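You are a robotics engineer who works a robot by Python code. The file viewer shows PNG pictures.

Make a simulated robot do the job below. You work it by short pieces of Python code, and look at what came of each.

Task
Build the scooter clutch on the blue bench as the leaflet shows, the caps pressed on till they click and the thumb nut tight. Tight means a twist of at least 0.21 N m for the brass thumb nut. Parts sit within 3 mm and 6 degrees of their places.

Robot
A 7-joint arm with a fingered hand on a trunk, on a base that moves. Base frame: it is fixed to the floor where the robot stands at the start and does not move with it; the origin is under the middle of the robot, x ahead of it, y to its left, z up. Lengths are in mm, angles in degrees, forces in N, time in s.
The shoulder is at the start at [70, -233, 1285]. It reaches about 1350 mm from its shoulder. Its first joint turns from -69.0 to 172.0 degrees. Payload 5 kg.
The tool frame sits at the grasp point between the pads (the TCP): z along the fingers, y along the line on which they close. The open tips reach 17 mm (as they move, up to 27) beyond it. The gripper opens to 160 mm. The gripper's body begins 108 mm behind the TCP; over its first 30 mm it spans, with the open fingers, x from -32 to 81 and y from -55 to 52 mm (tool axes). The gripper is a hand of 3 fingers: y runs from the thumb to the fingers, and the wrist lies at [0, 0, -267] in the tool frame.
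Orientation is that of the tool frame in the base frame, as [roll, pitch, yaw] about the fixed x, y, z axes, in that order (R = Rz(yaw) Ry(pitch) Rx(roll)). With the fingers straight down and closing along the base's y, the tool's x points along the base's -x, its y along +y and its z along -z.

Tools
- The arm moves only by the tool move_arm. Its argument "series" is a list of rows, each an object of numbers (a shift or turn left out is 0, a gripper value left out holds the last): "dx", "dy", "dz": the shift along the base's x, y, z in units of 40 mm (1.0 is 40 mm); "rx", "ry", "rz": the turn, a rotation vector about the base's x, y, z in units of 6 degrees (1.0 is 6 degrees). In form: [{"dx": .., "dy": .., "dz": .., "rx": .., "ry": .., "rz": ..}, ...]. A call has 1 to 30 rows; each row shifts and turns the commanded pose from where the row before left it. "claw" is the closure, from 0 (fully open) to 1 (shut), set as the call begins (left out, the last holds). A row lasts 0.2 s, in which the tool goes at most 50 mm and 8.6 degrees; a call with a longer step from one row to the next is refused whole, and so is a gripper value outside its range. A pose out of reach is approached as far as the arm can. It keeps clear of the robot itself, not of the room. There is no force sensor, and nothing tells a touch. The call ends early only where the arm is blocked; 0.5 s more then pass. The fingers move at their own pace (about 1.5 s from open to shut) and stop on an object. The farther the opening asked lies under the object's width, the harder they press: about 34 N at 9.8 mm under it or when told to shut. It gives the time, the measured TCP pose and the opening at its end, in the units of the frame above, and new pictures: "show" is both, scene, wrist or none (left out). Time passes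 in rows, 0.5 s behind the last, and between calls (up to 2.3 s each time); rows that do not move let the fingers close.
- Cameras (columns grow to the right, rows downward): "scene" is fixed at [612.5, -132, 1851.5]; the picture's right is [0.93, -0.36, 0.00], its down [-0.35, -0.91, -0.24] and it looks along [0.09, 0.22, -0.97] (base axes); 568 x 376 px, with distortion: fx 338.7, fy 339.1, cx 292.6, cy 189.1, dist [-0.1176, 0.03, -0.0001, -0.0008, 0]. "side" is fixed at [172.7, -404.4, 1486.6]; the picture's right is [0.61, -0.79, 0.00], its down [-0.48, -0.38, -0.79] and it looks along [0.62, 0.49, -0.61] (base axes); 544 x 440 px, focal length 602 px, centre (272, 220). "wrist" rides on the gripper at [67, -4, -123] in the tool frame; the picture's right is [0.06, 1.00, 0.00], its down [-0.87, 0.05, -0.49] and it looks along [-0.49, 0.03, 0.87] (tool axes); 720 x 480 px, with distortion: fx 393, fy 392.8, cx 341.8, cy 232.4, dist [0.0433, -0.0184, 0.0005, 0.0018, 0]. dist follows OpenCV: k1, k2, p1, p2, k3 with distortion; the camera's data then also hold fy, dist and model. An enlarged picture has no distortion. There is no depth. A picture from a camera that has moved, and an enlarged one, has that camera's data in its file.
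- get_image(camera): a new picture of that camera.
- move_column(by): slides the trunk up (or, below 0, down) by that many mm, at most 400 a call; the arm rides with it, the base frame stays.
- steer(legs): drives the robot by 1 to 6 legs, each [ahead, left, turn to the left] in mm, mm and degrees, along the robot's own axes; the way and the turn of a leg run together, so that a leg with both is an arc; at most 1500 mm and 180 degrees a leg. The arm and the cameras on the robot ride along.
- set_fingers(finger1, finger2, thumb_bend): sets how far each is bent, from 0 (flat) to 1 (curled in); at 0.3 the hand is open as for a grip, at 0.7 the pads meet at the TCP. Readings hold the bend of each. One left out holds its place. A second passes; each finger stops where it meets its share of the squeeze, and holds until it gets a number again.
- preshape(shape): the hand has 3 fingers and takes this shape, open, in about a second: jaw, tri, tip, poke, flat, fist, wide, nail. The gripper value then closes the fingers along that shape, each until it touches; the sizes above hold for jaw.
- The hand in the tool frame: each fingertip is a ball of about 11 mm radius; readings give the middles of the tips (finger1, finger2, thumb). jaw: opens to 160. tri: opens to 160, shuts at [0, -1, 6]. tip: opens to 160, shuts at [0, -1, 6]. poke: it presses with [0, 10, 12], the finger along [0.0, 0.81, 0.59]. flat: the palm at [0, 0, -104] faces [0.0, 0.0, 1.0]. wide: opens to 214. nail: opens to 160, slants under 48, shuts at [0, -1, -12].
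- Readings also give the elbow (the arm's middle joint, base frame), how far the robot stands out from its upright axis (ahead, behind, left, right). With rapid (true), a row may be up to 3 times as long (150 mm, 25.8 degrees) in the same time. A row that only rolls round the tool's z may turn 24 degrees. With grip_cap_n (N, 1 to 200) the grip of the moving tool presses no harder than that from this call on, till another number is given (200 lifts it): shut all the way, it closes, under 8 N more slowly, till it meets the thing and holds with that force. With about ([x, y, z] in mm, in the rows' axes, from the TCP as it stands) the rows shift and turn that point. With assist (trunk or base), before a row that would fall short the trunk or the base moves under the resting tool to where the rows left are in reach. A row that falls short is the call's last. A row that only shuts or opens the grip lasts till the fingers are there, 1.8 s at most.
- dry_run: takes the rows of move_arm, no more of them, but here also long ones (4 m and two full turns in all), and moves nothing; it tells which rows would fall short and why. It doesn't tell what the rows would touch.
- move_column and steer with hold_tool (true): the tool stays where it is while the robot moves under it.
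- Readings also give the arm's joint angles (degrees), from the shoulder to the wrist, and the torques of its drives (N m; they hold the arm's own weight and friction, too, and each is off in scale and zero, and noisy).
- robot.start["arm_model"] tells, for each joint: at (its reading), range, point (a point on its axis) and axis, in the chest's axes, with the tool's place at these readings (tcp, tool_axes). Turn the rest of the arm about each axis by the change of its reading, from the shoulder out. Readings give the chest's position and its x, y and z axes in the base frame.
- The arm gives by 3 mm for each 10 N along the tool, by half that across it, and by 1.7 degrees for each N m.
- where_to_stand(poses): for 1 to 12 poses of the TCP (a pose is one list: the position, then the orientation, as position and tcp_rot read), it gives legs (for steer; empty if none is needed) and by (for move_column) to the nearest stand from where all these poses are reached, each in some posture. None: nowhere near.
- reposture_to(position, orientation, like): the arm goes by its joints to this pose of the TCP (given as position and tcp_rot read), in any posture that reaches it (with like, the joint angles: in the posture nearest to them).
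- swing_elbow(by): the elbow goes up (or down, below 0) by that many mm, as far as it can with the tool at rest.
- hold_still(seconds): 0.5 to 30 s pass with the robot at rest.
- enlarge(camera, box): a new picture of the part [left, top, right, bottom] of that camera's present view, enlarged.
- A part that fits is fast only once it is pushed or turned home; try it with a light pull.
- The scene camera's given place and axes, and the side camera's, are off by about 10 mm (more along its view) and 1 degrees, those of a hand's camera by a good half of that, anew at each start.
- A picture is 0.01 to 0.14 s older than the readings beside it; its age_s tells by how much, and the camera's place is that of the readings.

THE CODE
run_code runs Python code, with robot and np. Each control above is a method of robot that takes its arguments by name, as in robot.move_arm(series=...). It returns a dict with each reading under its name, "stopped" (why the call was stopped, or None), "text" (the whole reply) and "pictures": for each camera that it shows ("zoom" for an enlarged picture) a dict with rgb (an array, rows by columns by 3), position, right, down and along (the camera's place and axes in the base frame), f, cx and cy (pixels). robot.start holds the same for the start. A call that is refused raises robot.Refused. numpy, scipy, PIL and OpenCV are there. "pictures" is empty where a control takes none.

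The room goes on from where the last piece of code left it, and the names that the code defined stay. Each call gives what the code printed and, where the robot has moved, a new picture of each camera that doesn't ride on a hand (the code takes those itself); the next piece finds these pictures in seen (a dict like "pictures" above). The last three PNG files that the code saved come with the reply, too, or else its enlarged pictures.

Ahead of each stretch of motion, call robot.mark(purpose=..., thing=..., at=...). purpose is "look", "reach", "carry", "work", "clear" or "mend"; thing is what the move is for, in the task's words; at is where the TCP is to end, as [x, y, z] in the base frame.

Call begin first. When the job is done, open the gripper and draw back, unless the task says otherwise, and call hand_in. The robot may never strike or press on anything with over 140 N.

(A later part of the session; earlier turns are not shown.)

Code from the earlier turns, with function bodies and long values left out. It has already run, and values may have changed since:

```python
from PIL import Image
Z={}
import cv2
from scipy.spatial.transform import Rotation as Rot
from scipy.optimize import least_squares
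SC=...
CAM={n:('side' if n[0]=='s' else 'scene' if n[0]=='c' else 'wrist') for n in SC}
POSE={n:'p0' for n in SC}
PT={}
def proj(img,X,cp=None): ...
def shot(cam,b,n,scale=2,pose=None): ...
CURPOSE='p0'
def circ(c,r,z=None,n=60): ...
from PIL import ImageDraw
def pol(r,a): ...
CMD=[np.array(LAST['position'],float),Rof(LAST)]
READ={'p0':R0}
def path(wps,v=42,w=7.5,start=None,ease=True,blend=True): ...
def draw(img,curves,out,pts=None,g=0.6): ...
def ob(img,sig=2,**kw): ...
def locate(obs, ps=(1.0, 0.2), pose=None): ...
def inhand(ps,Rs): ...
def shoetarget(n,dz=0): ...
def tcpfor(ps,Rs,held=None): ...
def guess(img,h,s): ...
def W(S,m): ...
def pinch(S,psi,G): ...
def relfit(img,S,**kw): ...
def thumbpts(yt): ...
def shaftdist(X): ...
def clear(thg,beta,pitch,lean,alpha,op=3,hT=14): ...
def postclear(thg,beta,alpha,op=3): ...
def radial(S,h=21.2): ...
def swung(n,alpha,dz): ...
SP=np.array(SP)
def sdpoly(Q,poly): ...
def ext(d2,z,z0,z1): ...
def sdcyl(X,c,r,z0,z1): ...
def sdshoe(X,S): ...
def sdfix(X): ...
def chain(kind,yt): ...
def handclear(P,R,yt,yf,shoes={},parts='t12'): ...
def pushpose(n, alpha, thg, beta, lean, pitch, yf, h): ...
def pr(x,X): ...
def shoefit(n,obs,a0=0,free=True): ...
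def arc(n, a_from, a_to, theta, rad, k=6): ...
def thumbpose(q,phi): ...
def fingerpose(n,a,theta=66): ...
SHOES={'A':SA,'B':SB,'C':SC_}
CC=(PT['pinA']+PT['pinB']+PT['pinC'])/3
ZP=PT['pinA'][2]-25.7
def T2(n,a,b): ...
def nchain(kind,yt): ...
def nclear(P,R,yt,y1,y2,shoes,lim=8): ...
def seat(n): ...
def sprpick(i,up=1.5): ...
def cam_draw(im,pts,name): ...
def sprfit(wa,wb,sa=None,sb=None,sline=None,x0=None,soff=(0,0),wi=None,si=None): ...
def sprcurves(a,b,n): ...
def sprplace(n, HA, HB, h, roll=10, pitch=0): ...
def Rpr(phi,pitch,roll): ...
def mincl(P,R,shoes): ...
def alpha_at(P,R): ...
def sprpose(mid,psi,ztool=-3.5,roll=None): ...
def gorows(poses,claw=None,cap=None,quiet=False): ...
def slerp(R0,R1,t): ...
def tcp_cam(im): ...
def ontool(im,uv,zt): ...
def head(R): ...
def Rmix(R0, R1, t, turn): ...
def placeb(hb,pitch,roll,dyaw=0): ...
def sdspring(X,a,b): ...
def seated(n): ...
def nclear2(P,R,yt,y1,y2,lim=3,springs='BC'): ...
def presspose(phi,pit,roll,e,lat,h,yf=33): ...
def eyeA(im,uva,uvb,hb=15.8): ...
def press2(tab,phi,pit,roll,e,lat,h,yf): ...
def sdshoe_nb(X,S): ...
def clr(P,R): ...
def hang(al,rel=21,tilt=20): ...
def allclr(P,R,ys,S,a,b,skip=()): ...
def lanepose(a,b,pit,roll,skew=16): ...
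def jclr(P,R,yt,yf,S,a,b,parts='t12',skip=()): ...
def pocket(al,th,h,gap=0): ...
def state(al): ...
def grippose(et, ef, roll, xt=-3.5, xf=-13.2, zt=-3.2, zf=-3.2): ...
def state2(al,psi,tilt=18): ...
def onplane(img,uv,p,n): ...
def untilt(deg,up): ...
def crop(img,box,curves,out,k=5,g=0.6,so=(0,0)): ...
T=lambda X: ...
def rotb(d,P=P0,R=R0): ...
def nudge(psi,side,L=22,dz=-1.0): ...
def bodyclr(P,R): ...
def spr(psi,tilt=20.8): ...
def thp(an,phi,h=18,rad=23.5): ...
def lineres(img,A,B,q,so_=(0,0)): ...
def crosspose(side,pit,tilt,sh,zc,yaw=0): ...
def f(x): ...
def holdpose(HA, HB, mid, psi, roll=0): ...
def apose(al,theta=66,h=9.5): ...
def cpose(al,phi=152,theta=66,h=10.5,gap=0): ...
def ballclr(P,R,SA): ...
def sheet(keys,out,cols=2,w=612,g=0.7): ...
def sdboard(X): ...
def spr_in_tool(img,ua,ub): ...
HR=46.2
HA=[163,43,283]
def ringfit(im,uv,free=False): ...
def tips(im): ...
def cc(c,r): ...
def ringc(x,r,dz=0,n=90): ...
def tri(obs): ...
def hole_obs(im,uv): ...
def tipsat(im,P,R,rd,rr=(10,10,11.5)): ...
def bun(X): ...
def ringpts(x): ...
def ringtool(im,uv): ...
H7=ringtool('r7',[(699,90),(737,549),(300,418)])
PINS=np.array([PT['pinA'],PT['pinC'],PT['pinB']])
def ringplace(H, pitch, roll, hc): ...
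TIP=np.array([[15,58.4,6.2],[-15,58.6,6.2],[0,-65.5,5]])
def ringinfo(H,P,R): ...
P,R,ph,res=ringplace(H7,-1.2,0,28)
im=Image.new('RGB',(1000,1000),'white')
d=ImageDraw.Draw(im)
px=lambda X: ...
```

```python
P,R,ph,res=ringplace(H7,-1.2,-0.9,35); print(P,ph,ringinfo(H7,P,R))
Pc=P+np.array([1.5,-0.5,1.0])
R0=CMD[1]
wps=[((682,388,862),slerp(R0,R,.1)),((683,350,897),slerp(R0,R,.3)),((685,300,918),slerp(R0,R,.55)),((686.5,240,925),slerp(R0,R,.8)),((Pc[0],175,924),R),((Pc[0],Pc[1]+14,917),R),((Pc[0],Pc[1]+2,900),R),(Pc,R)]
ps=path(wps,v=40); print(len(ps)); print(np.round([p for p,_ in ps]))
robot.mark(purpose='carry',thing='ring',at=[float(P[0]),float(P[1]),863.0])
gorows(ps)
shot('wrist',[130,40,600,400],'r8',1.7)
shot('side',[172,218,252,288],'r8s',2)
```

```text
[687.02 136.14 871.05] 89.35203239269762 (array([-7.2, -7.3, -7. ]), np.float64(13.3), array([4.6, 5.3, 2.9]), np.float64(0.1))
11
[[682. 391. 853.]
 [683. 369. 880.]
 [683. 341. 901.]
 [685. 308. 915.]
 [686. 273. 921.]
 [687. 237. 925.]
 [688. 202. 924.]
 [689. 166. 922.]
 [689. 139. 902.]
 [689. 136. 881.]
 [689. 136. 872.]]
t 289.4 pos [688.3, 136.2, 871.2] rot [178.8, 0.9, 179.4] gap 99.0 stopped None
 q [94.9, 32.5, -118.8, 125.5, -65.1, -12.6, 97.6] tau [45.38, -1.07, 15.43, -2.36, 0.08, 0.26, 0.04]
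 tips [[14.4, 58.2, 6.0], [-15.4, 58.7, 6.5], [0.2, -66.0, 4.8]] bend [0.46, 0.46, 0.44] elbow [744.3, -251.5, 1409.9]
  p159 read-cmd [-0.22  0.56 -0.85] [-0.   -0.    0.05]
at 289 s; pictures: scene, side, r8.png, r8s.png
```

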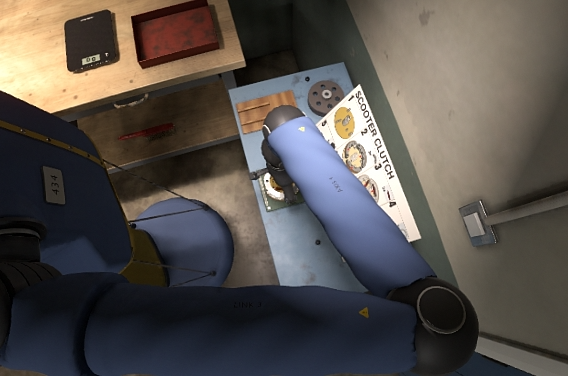

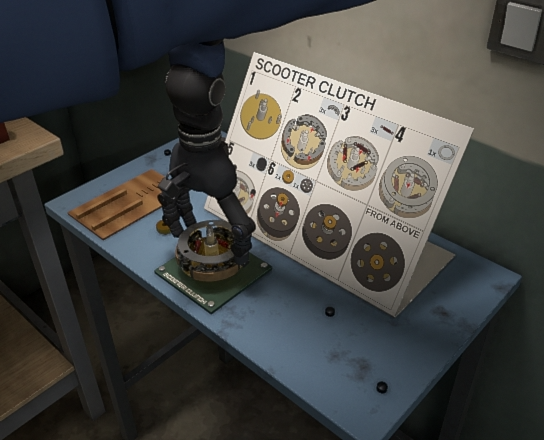

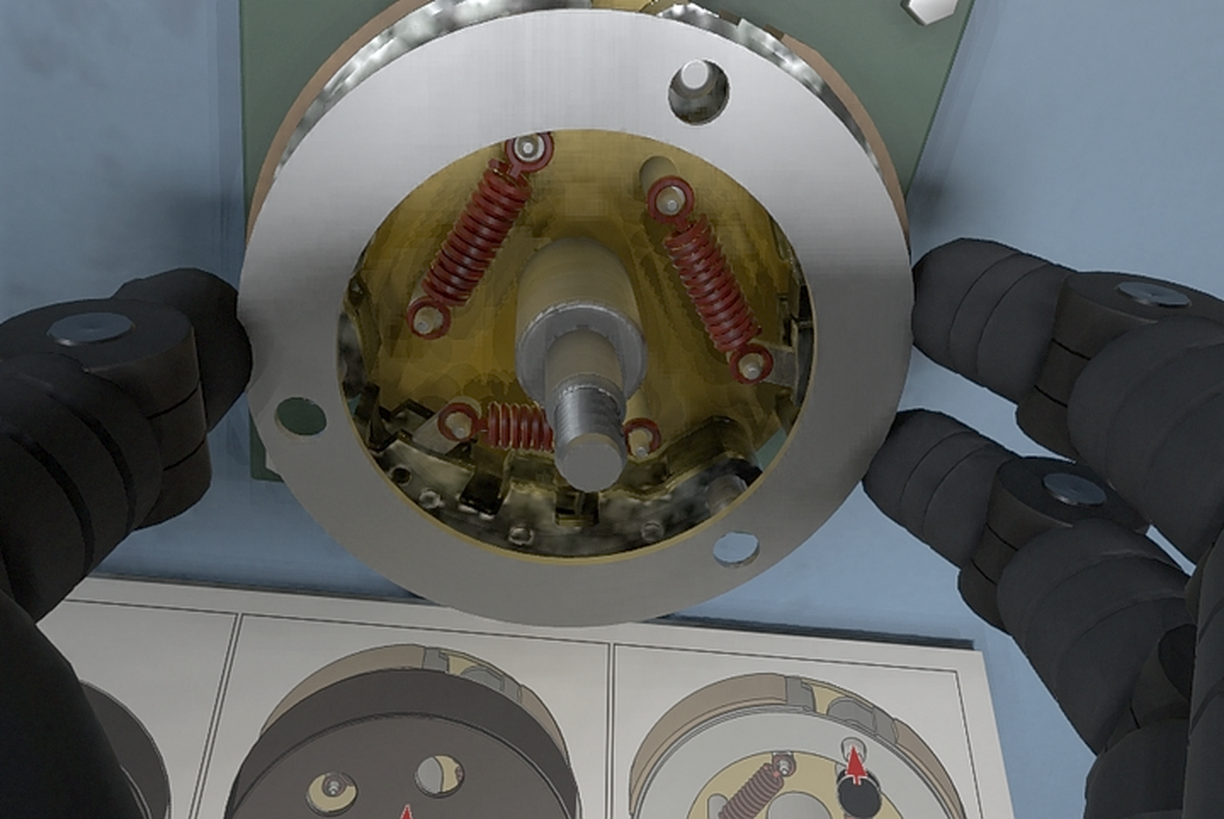

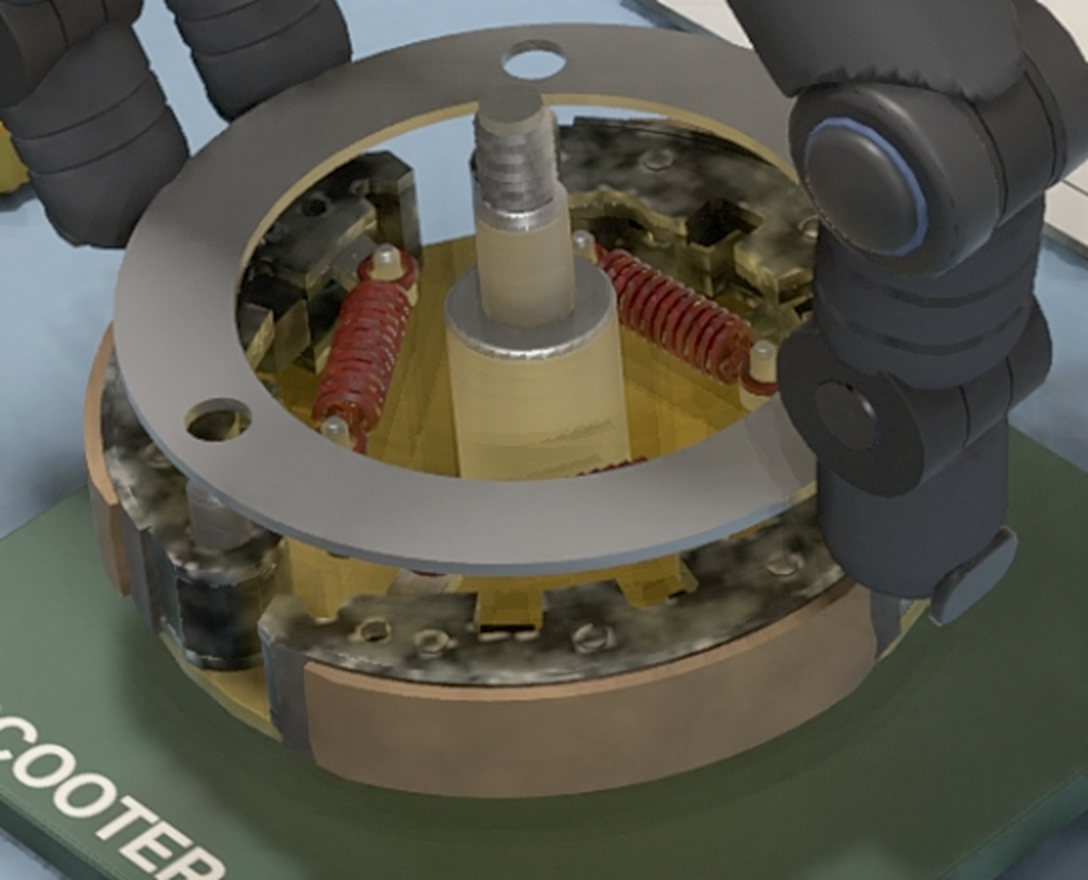

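```python
locate(ob('r8',1.5,pinA=(696,73),shaft=(594,461))+ob('r8',2,postA=(671,205),postB=(425,326))+ob('r8',3,postC=(641,445)))
H8=ringtool('r8',[(698,91),(736,549),(300,417)])
P,R=tcp_cam('r8'); X=P+H8@R.T; print('hole-pin',(X-PINS).round(2)); print(ringinfo(H8,P,R))
crop('r8',(640,40,760,140),[],'v1.png',k=7)
```

```text
locate [ 0.15 -0.06  0.15  0.08  0.02 -0.03] res [-0.5   0.29 -0.28  0.27  0.89 -0.52  0.32 -1.02  0.08  1.12]
true-cmd (array([-0.07,  0.5 , -0.7 ]), array([0.08, 0.02, 0.02]))
r8 world [688.   132.42 869.6    0.09   0.64   0.42] 
 holes in tool [[44.36, 10.32, 1.46], [-33.36, 29.26, 3.45], [-10.92, -47.54, 2.07]] centre [ 0.03 -2.65  2.33] top z at thumb/f1/f2 [1.74 2.63 3.23]
hole-pin [[ 0.81 -1.12 10.36]
 [ 0.71 -1.17  9.97]
 [ 0.87 -1.04  9.23]]
(array([-8.3, -7.9, -7.1]), np.float64(13.9), array([5.2, 6. , 4.2]), np.float64(0.8))
at 289 s; pictures: v1.png
```

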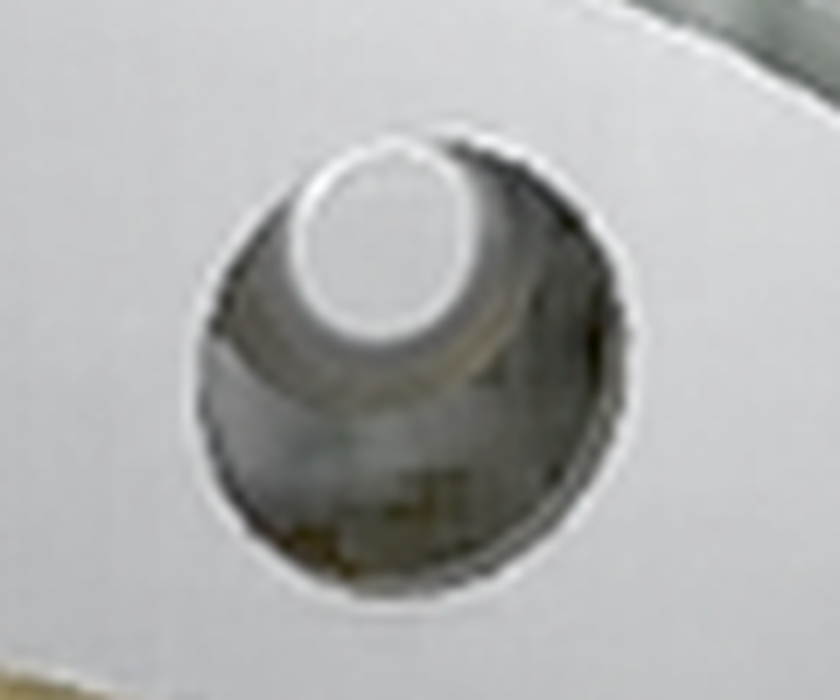

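```python
p0=CMD[0].copy()
gorows([(p0+[-0.6,0,-3],CMD[1]),(p0+[-0.8,0,-5.0],CMD[1])])
shot('wrist',[130,40,600,400],'r9',1.7)
shot('side',[172,218,252,288],'r9s',2)
```

```text
t 290.0 pos [687.2, 136.2, 866.7] rot [178.8, 0.8, 179.4] gap 99.0 stopped None
 q [94.5, 32.4, -118.9, 125.3, -65.0, -13.0, 97.5] tau [45.01, -2.47, 15.5, -1.64, 0.29, 0.3, 0.05]
 tips [[14.4, 58.2, 6.0], [-15.4, 58.7, 6.5], [0.2, -66.0, 4.8]] bend [0.46, 0.46, 0.44] elbow [743.2, -248.6, 1407.6]
  p160 read-cmd [-0.52  0.56 -0.35] [0.   0.1  0.05]
at 290 s; pictures: scene, side, r9.png, r9s.png
```

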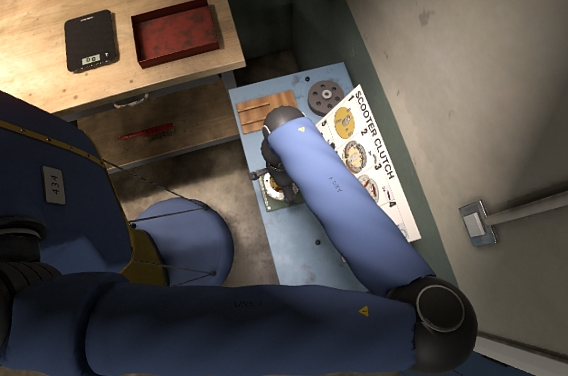

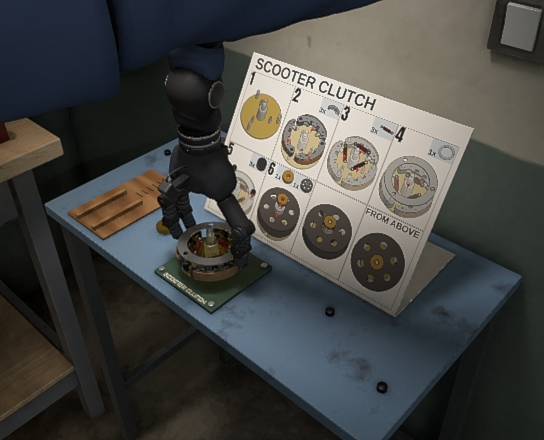

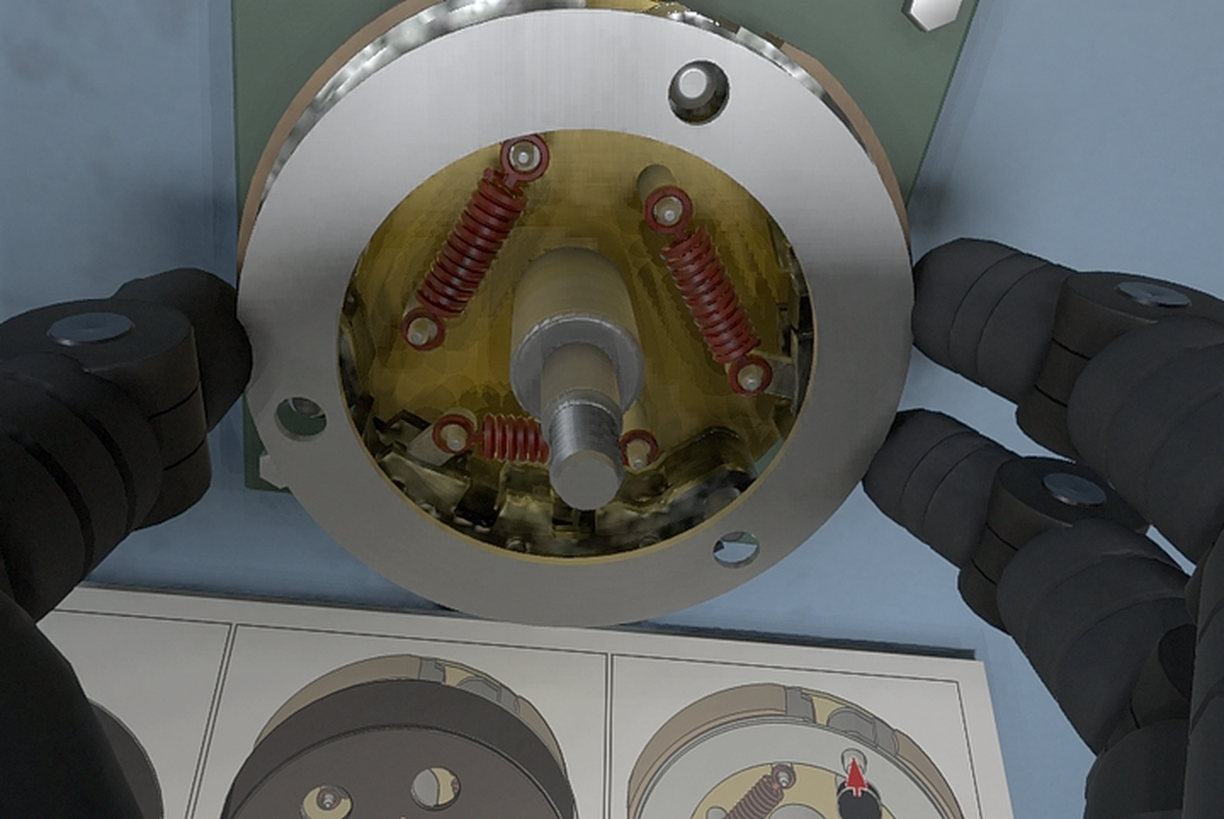

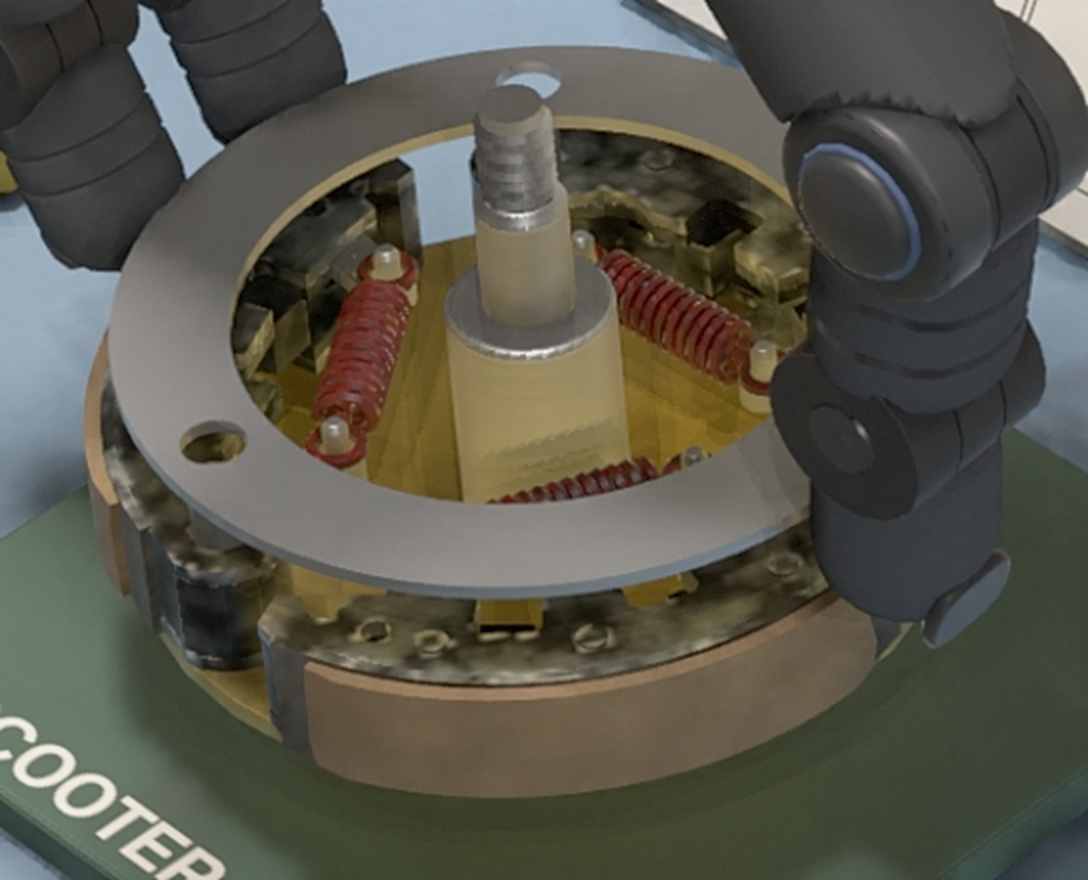

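```python
locate(ob('r9',1.5,pinA=(692,82),shaft=(590,480))+ob('r9',2,postA=(668,215),postB=(420,337))+ob('r9',3,postC=(637,457),pinB=(305,407)))
H9=ringtool('r9',[(698,92),(736,549),(301,418)])
P,R=tcp_cam('r9'); X=P+H9@R.T; print('hole-pin',(X-PINS).round(2)); print(ringinfo(H9,P,R))
```

```text
locate [ 0.74  0.6   0.95  0.19  0.05 -0.1 ] res [ 0.05  0.11 -0.78  0.45  0.94 -0.29 -0.66 -0.11  0.65  1.56  1.26 -1.86]
true-cmd (array([0.22, 1.17, 0.61]), array([ 0.19,  0.15, -0.06]))
r9 world [687.52 133.36 865.46  -0.11   0.33   0.03] 
 holes in tool [[43.87, 10.27, 2.31], [-33.9, 29.05, 3.71], [-11.29, -47.69, 1.99]] centre [-0.44 -2.79  2.67] top z at thumb/f1/f2 [1.7  3.48 3.84]
hole-pin [[ 0.38 -0.02  5.83]
 [ 0.35 -0.35  5.89]
 [ 0.23 -0.14  5.41]]
(array([-3.7, -3.8, -3.3]), np.float64(9.9), array([2.1, 2.7, 0.3]), np.float64(0.3))
at 290 s; pictures: none, as the robot has not moved
```

```python
p0=CMD[0].copy()
gorows([(p0+[-0.2,-0.7,-1.6],CMD[1])],quiet=True)
robot.mark(purpose='clear',thing='ring',at=[float(v) for v in CMD[0]])
gorows([tuple(CMD)],claw=1-120/160)
shot('wrist',[130,40,600,400],'r10',1.7)
shot('side',[172,218,252,288],'r10s',2)
```

```text
p161 read-cmd [-1.82  1.56 -0.85] [-0.2  -0.1   0.04]
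t 292.0 pos [686.8, 136.2, 864.4] rot [178.9, 0.9, 179.5] gap 119.8 stopped None
 q [94.3, 32.5, -119.0, 125.3, -64.9, -13.2, 97.4] tau [44.73, -2.05, 14.92, -2.19, 0.1, 0.31, 0.01]
 tips [[14.9, 69.6, 7.6], [-14.5, 69.8, 7.1], [-0.1, -72.1, 4.9]] bend [0.4, 0.4, 0.41] elbow [742.0, -248.9, 1404.3]
  p162 read-cmd [-0.72  1.26 -1.05] [-0.1   0.    0.15]
at 292 s; pictures: scene, side, r10.png, r10s.png
```

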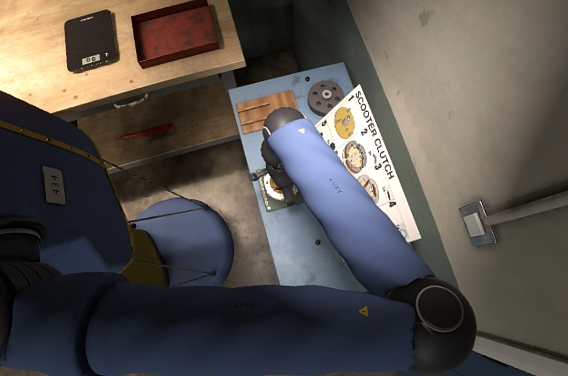

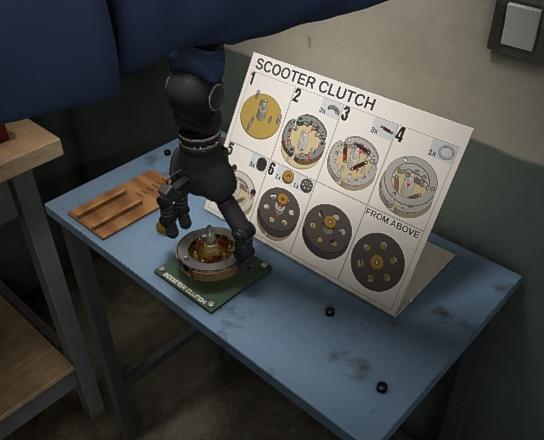

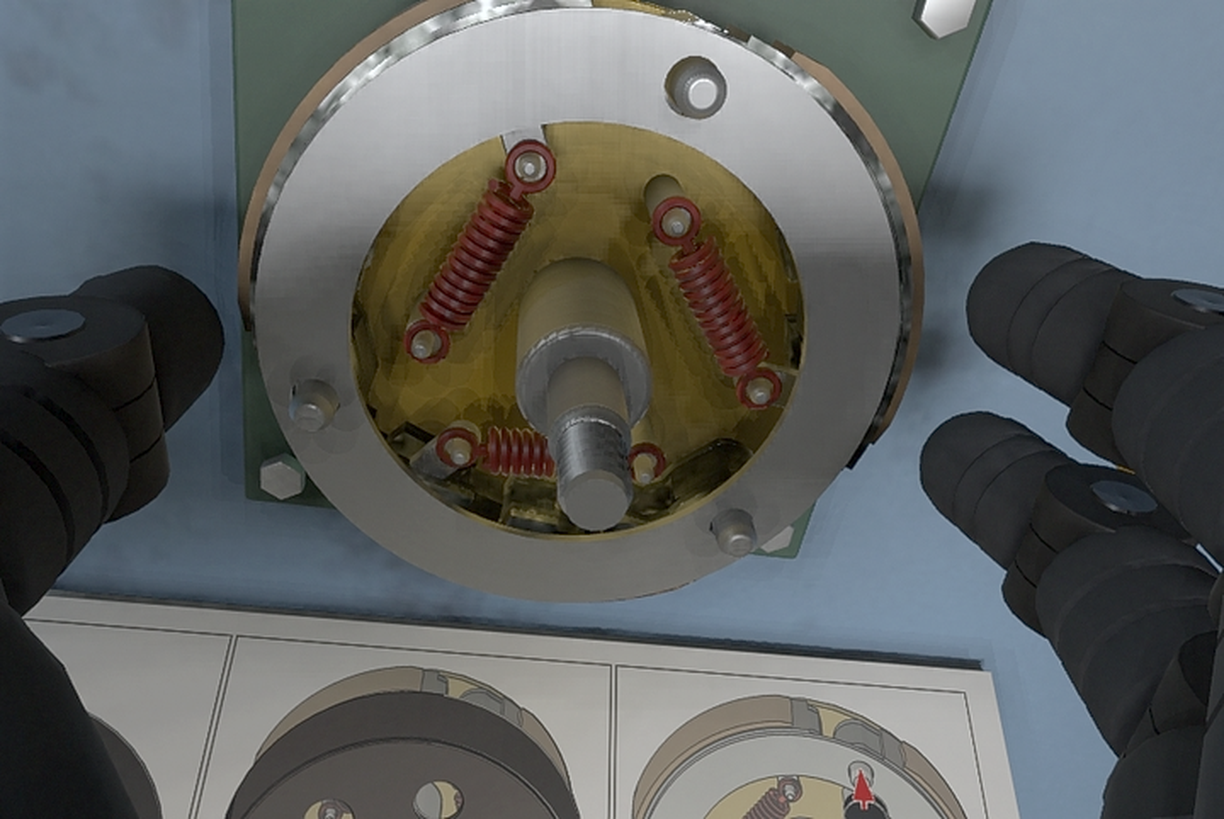

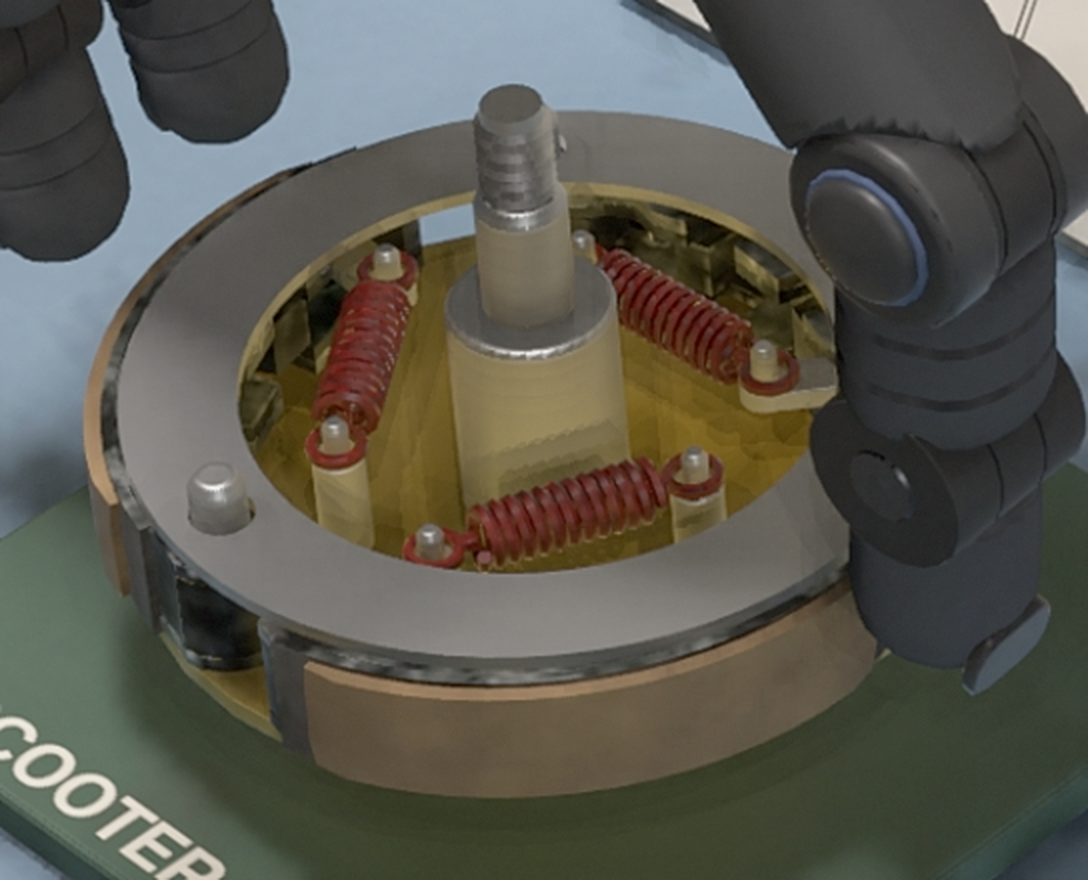

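```python
locate(ob('r10',1.5,pinA=(702,93),pinB=(309,413),pinC=(741,540),shaft=(599,500))+ob('r10',2,postA=(677,227),postB=(425,348),postC=(645,472))+ob('r10',3,boltSE=(283,480)))
shot('wrist',[100,0,620,360],'r11',1.7)
C17=np.array([CC[0],CC[1],ZP+17.3])
draw('r11',[circ(C17,57.5,n=200),circ(C17,60,n=200),circ([CC[0],CC[1],ZP+20],54,n=200)],'v1.png')
```

```text
locate [ 0.63  0.61  0.42  0.17 -0.06 -0.06] res [ 0.2  -0.34  1.97  0.61 -0.79  0.92 -0.85 -0.49  0.77 -0.81 -0.84  0.21  0.38  0.93 -0.19 -0.8 ]
true-cmd (array([-0.1 ,  1.88, -0.63]), array([ 0.07, -0.06,  0.08]))
at 292 s; pictures: r11.png, v1.png
```

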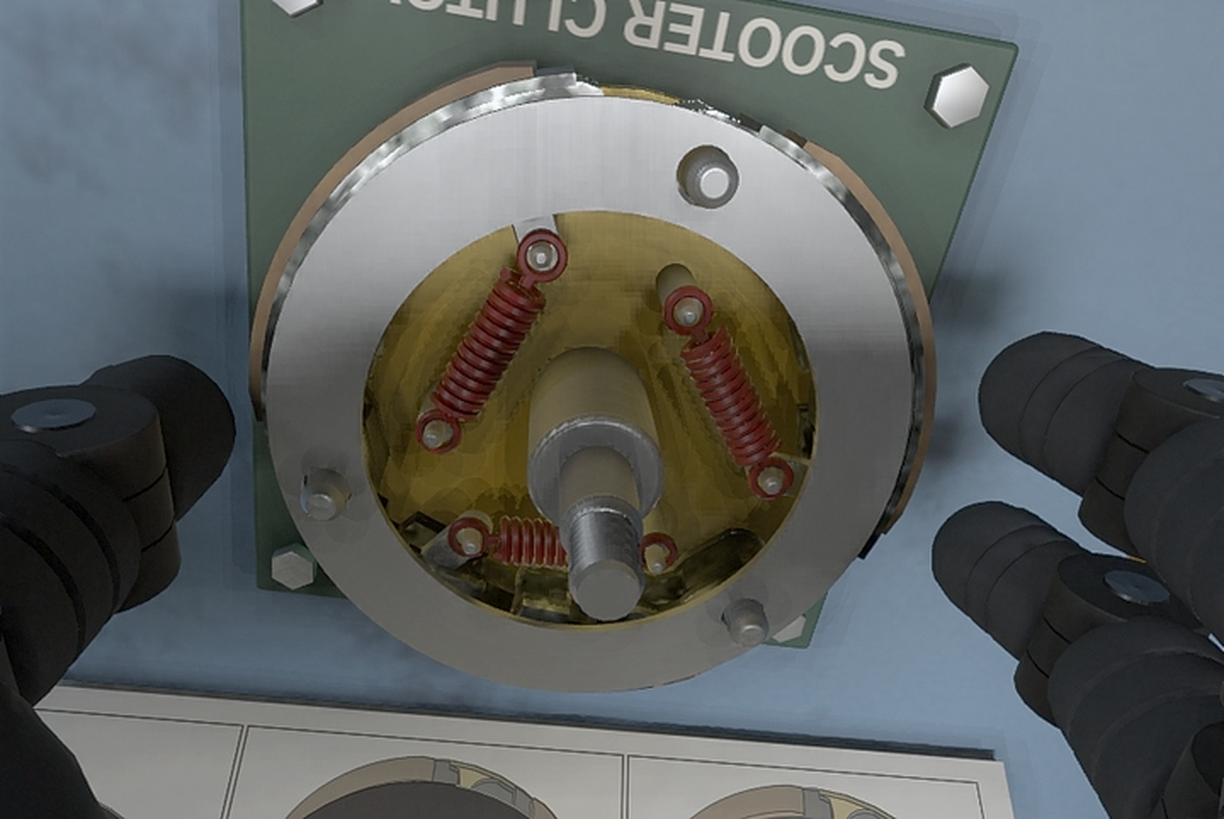

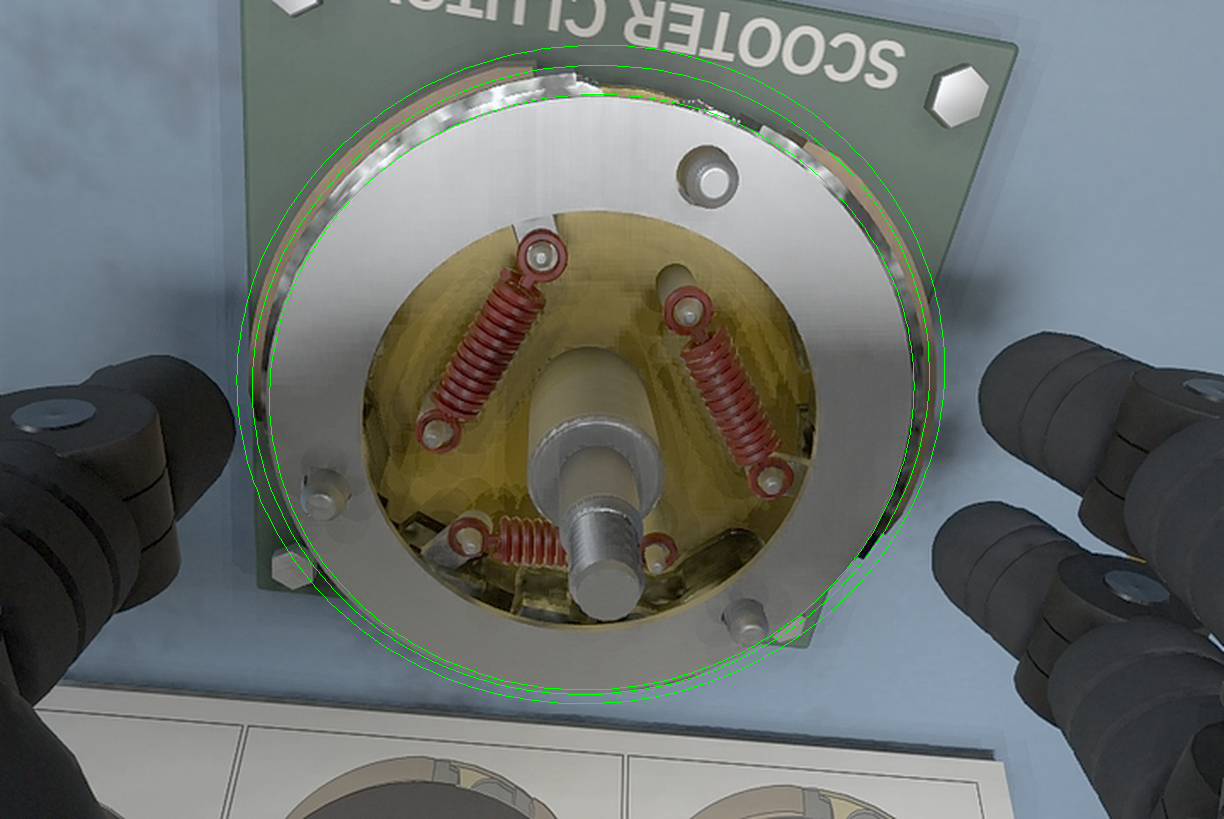

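```python
def unwrap(im,c,z,r0,r1,a0,a1,out,k=20,ka=4,marks=()):
    p=np.asarray(Z[im]['rgb']); s=SC[im]
    aa=np.linspace(a0,a1,int((a1-a0)*ka)); rr=np.linspace(r1,r0,int((r1-r0)*k))
    A,Rr_=np.meshgrid(np.radians(aa),rr); X=np.stack([c[0]+Rr_*np.cos(A),c[1]+Rr_*np.sin(A),np.full_like(A,z)],-1).reshape(-1,3)
    uv=(proj(im,X)+.5)/s-.5
    o=cv2.remap(p,uv[:,0].reshape(A.shape).astype(np.float32),uv[:,1].reshape(A.shape).astype(np.float32),cv2.INTER_CUBIC)
    I=Image.fromarray((255*(o/255.)**.6).astype(np.uint8)); d=ImageDraw.Draw(I)
    for m in marks:
        y=(r1-m)*k; d.text((2,y-10),str(m),fill='yellow')
        for x_ in range(0,I.width,12): d.line([(x_,y),(x_+3,y)],fill='yellow')
    for a in range(int(a0),int(a1),30): d.text(((a-a0)*ka,2),str(a),fill='cyan')
    I.save(out)
import cv2
unwrap('r11',CC,ZP+17.3,50,64,30,300,'v1.png',k=30,ka=4.5,marks=(54,56,57,58,59,60))
print([ (n,POSE[n],CAM[n]) for n in POSE if 'dr' in n or n.startswith('d')])
shot('side',[176,130,228,184],'dr1',2)
shot('side',[250,180,330,250],'lf6',2)
```

```text
[('sdrum', 'p0', 'side'), ('w0drum', 'p0', 'wrist')]
at 292 s; pictures: v1.png, dr1.png, lf6.png
```

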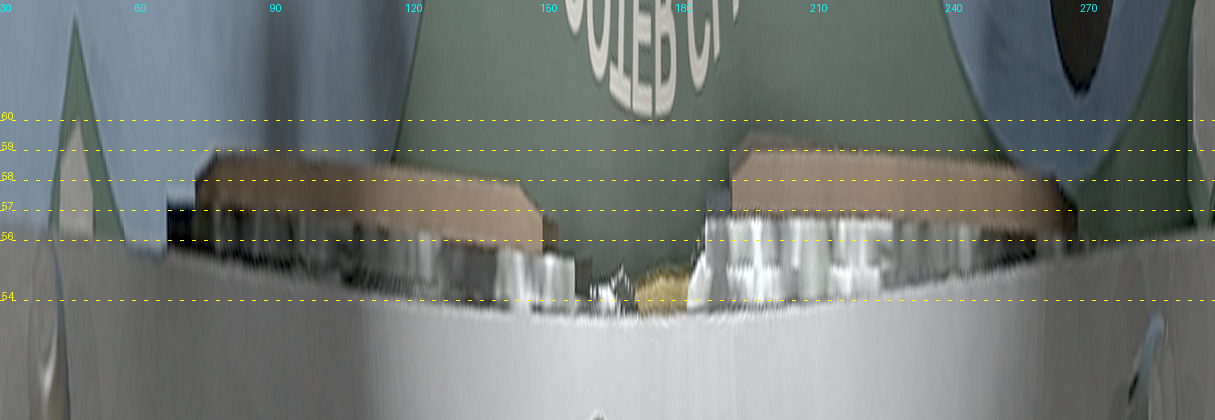

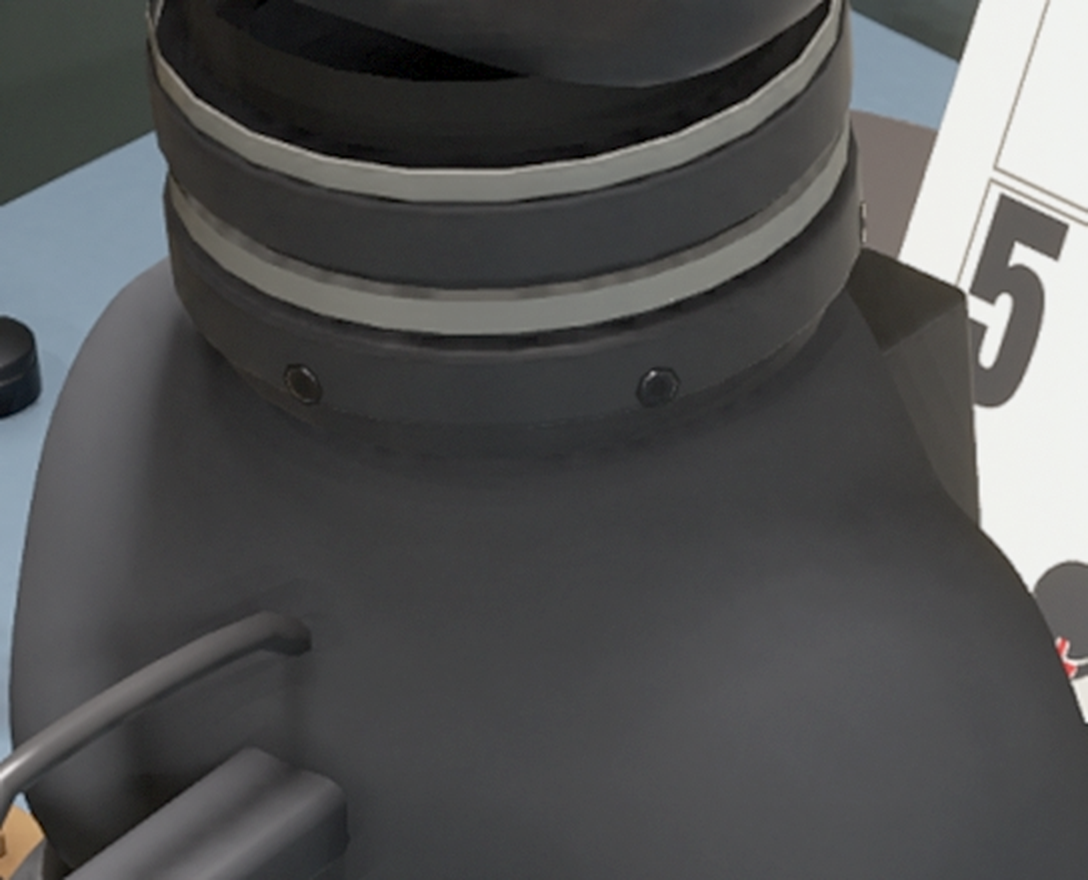

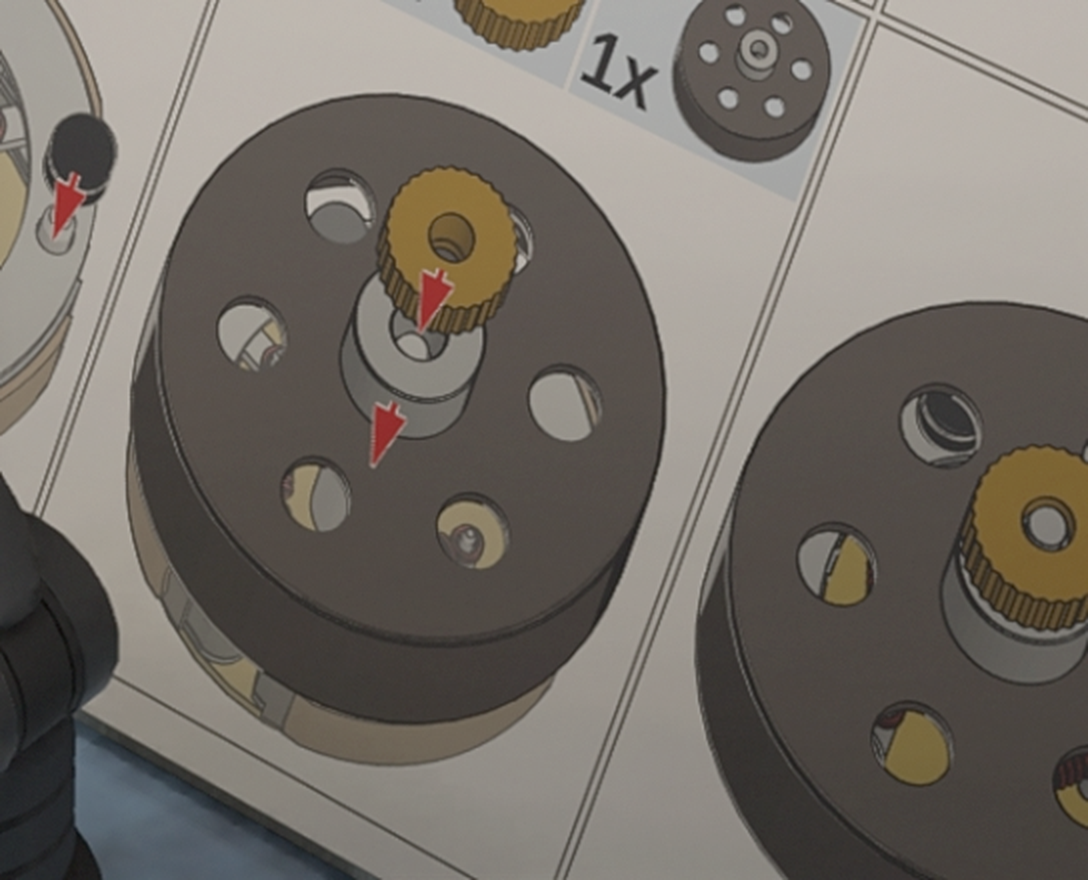

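```python
P,R=tcp_cam('r11'); print(P)
p0=CMD[0].copy()
robot.mark(purpose='work',thing='shoe',at=[float(P[0]),float(P[1]-7.3),float(P[2]-12)])
gorows([(p0+[0,-1,-4],CMD[1]),(p0+[0,-3,-10],CMD[1]),(p0+[0,-5.3,-12],CMD[1]),(p0+[0,-6.6,-12],CMD[1]),(p0+[0,-7.3,-12],CMD[1])])
shot('wrist',[100,0,620,360],'r12',1.7)
```

```text
[686.36 134.89 865.34]
t 293.4 pos [685.2, 129.3, 851.6] rot [178.8, 0.9, 179.5] gap 121.0 stopped None
 q [93.3, 33.2, -119.5, 124.8, -64.3, -14.3, 96.1] tau [44.74, -0.51, 14.43, -1.78, -0.01, 0.39, 0.0]
 tips [[15.0, 71.0, 7.4], [-15.2, 71.4, 6.2], [-0.1, -72.1, 4.9]] bend [0.4, 0.4, 0.4] elbow [738.4, -255.0, 1397.4]
  p163 read-cmd [-2.32  1.66 -1.85] [-0.    0.    0.15]
at 293 s; pictures: scene, side, r12.png
```

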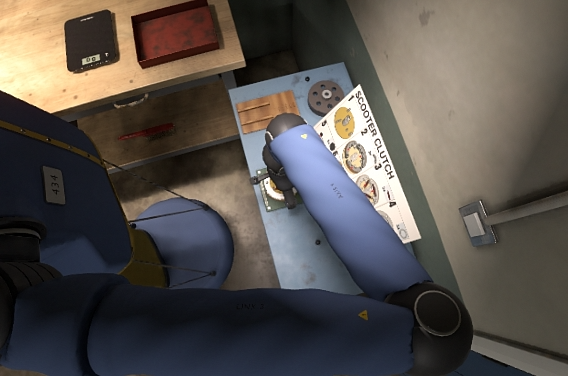

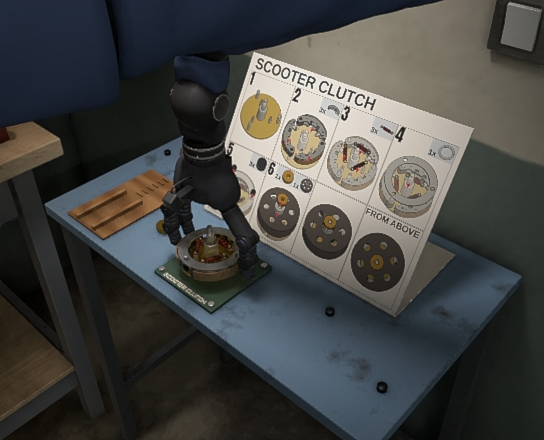

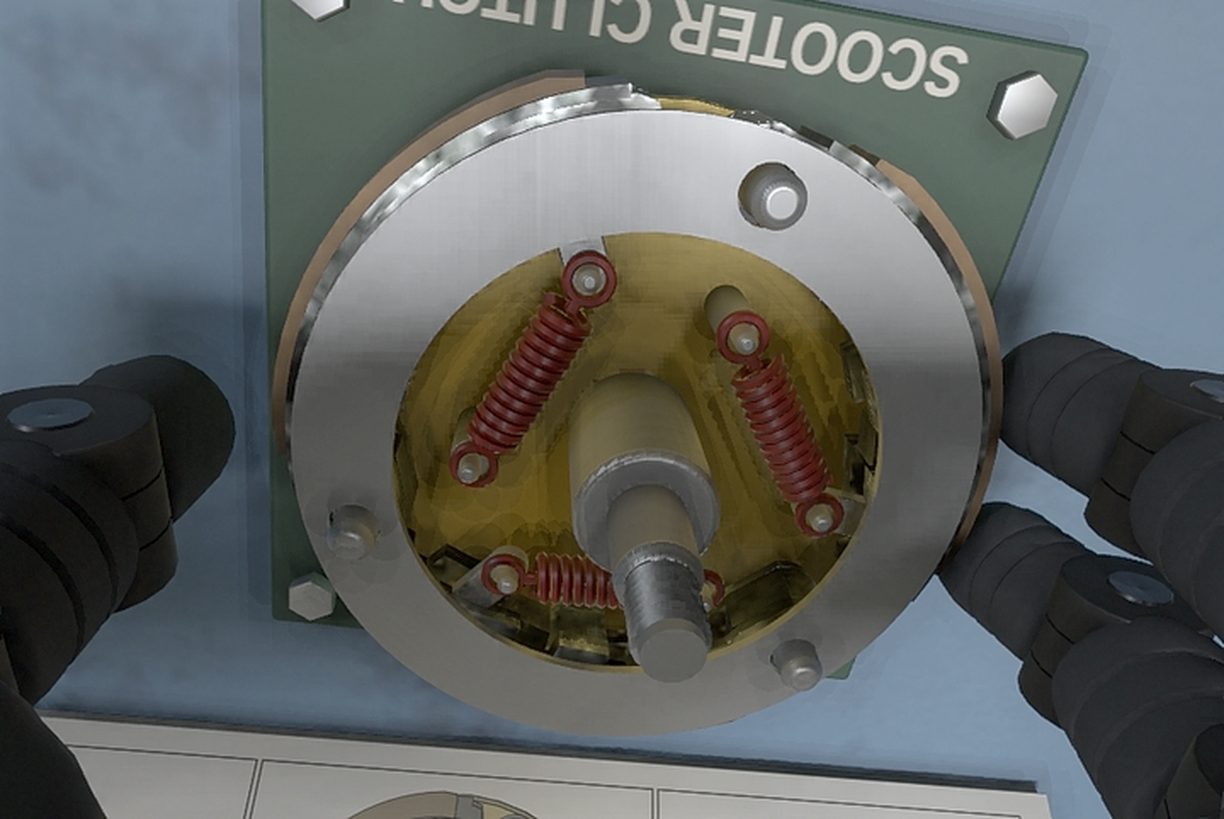

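```python
locate(ob('r12',1.5,pinA=(781,202),pinB=(346,546),pinC=(804,676),shaft=(672,651))+ob('r12',2,postA=(746,343),postB=(468,471))+ob('r12',3,boltSE=(310,600),boltNW=(1028,107)))
unwrap('r12',CC,ZP+17.3,50,64,30,300,'v1.png',k=30,ka=4.5,marks=(54,56,57,58,59,60))
P,R=tcp_cam('r12'); print(P)
for t in READ[CURPOSE]['fingertips']:
    X=P+R@np.array(t)-[CC[0],CC[1],ZP]; print(X,np.hypot(*X[:2]))
```

```text
locate [-0.5   0.5  -0.06  0.05  0.04  0.  ] res [-0.27 -0.58  1.27 -1.23 -0.44  0.75 -0.2   0.47  0.48 -0.03 -0.03  1.24 -0.32 -0.18 -0.52 -0.75]
true-cmd (array([-2.82,  2.16, -1.9 ]), array([0.05, 0.04, 0.15]))
[686.54 128.38 852.48]
[-14.96  66.12  12.39] 67.79507293494738
[15.22 66.24 14.05] 67.96326338802028
[ -1.09 -77.12  11.99] 77.12933799553227
at 293 s; pictures: v1.png
```

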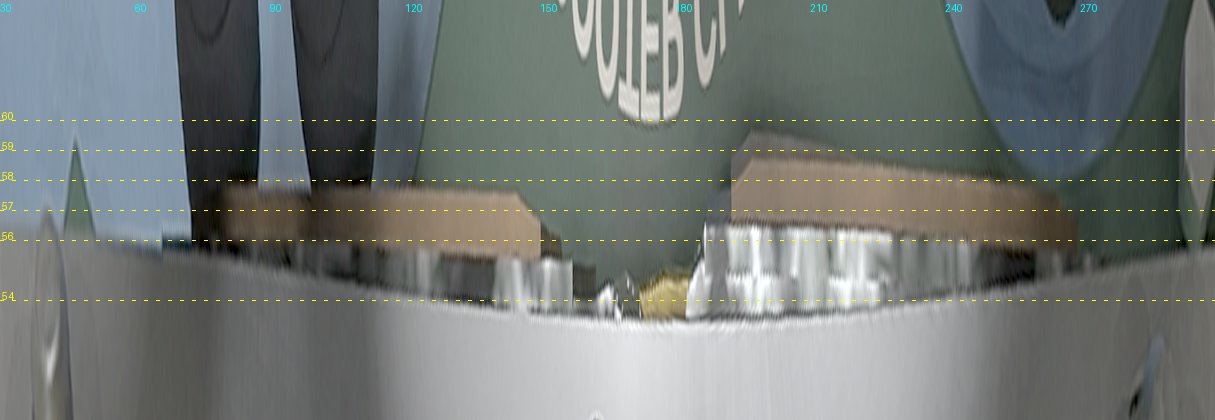

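```python
p0=CMD[0].copy(); T0=np.array([-1.09,-77.12])
pts=[(-3,-73.5),pol(74.5,255),pol(74.5,236),pol(73.5,221),pol(71,216),pol(69.5,215),pol(68.7,215)]
poses=[(p0+[*(np.array(q)-T0),0],CMD[1]) for q in pts]
robot.mark(purpose='work',thing='shoe',at=[float(v) for v in poses[-1][0]])
gorows(poses)
shot('wrist',[0,120,520,480],'r13',1.7)
shot('side',[172,218,252,288],'r13s',2)
```

```text
t 295.3 pos [629.1, 168.0, 853.3] rot [178.9, 0.9, 179.5] gap 120.5 stopped None
 q [92.2, 27.5, -119.0, 129.0, -65.8, -16.9, 105.9] tau [44.26, -0.75, 14.5, -1.21, 0.29, 0.32, -0.05]
 tips [[15.0, 71.0, 7.4], [-15.6, 70.5, 5.8], [0.3, -73.2, 5.4]] bend [0.4, 0.4, 0.4] elbow [757.8, -201.9, 1386.4]
  p164 read-cmd [-3.24  2.65 -0.15] [-0.1   0.    0.15]
at 295 s; pictures: scene, side, r13.png, r13s.png
```

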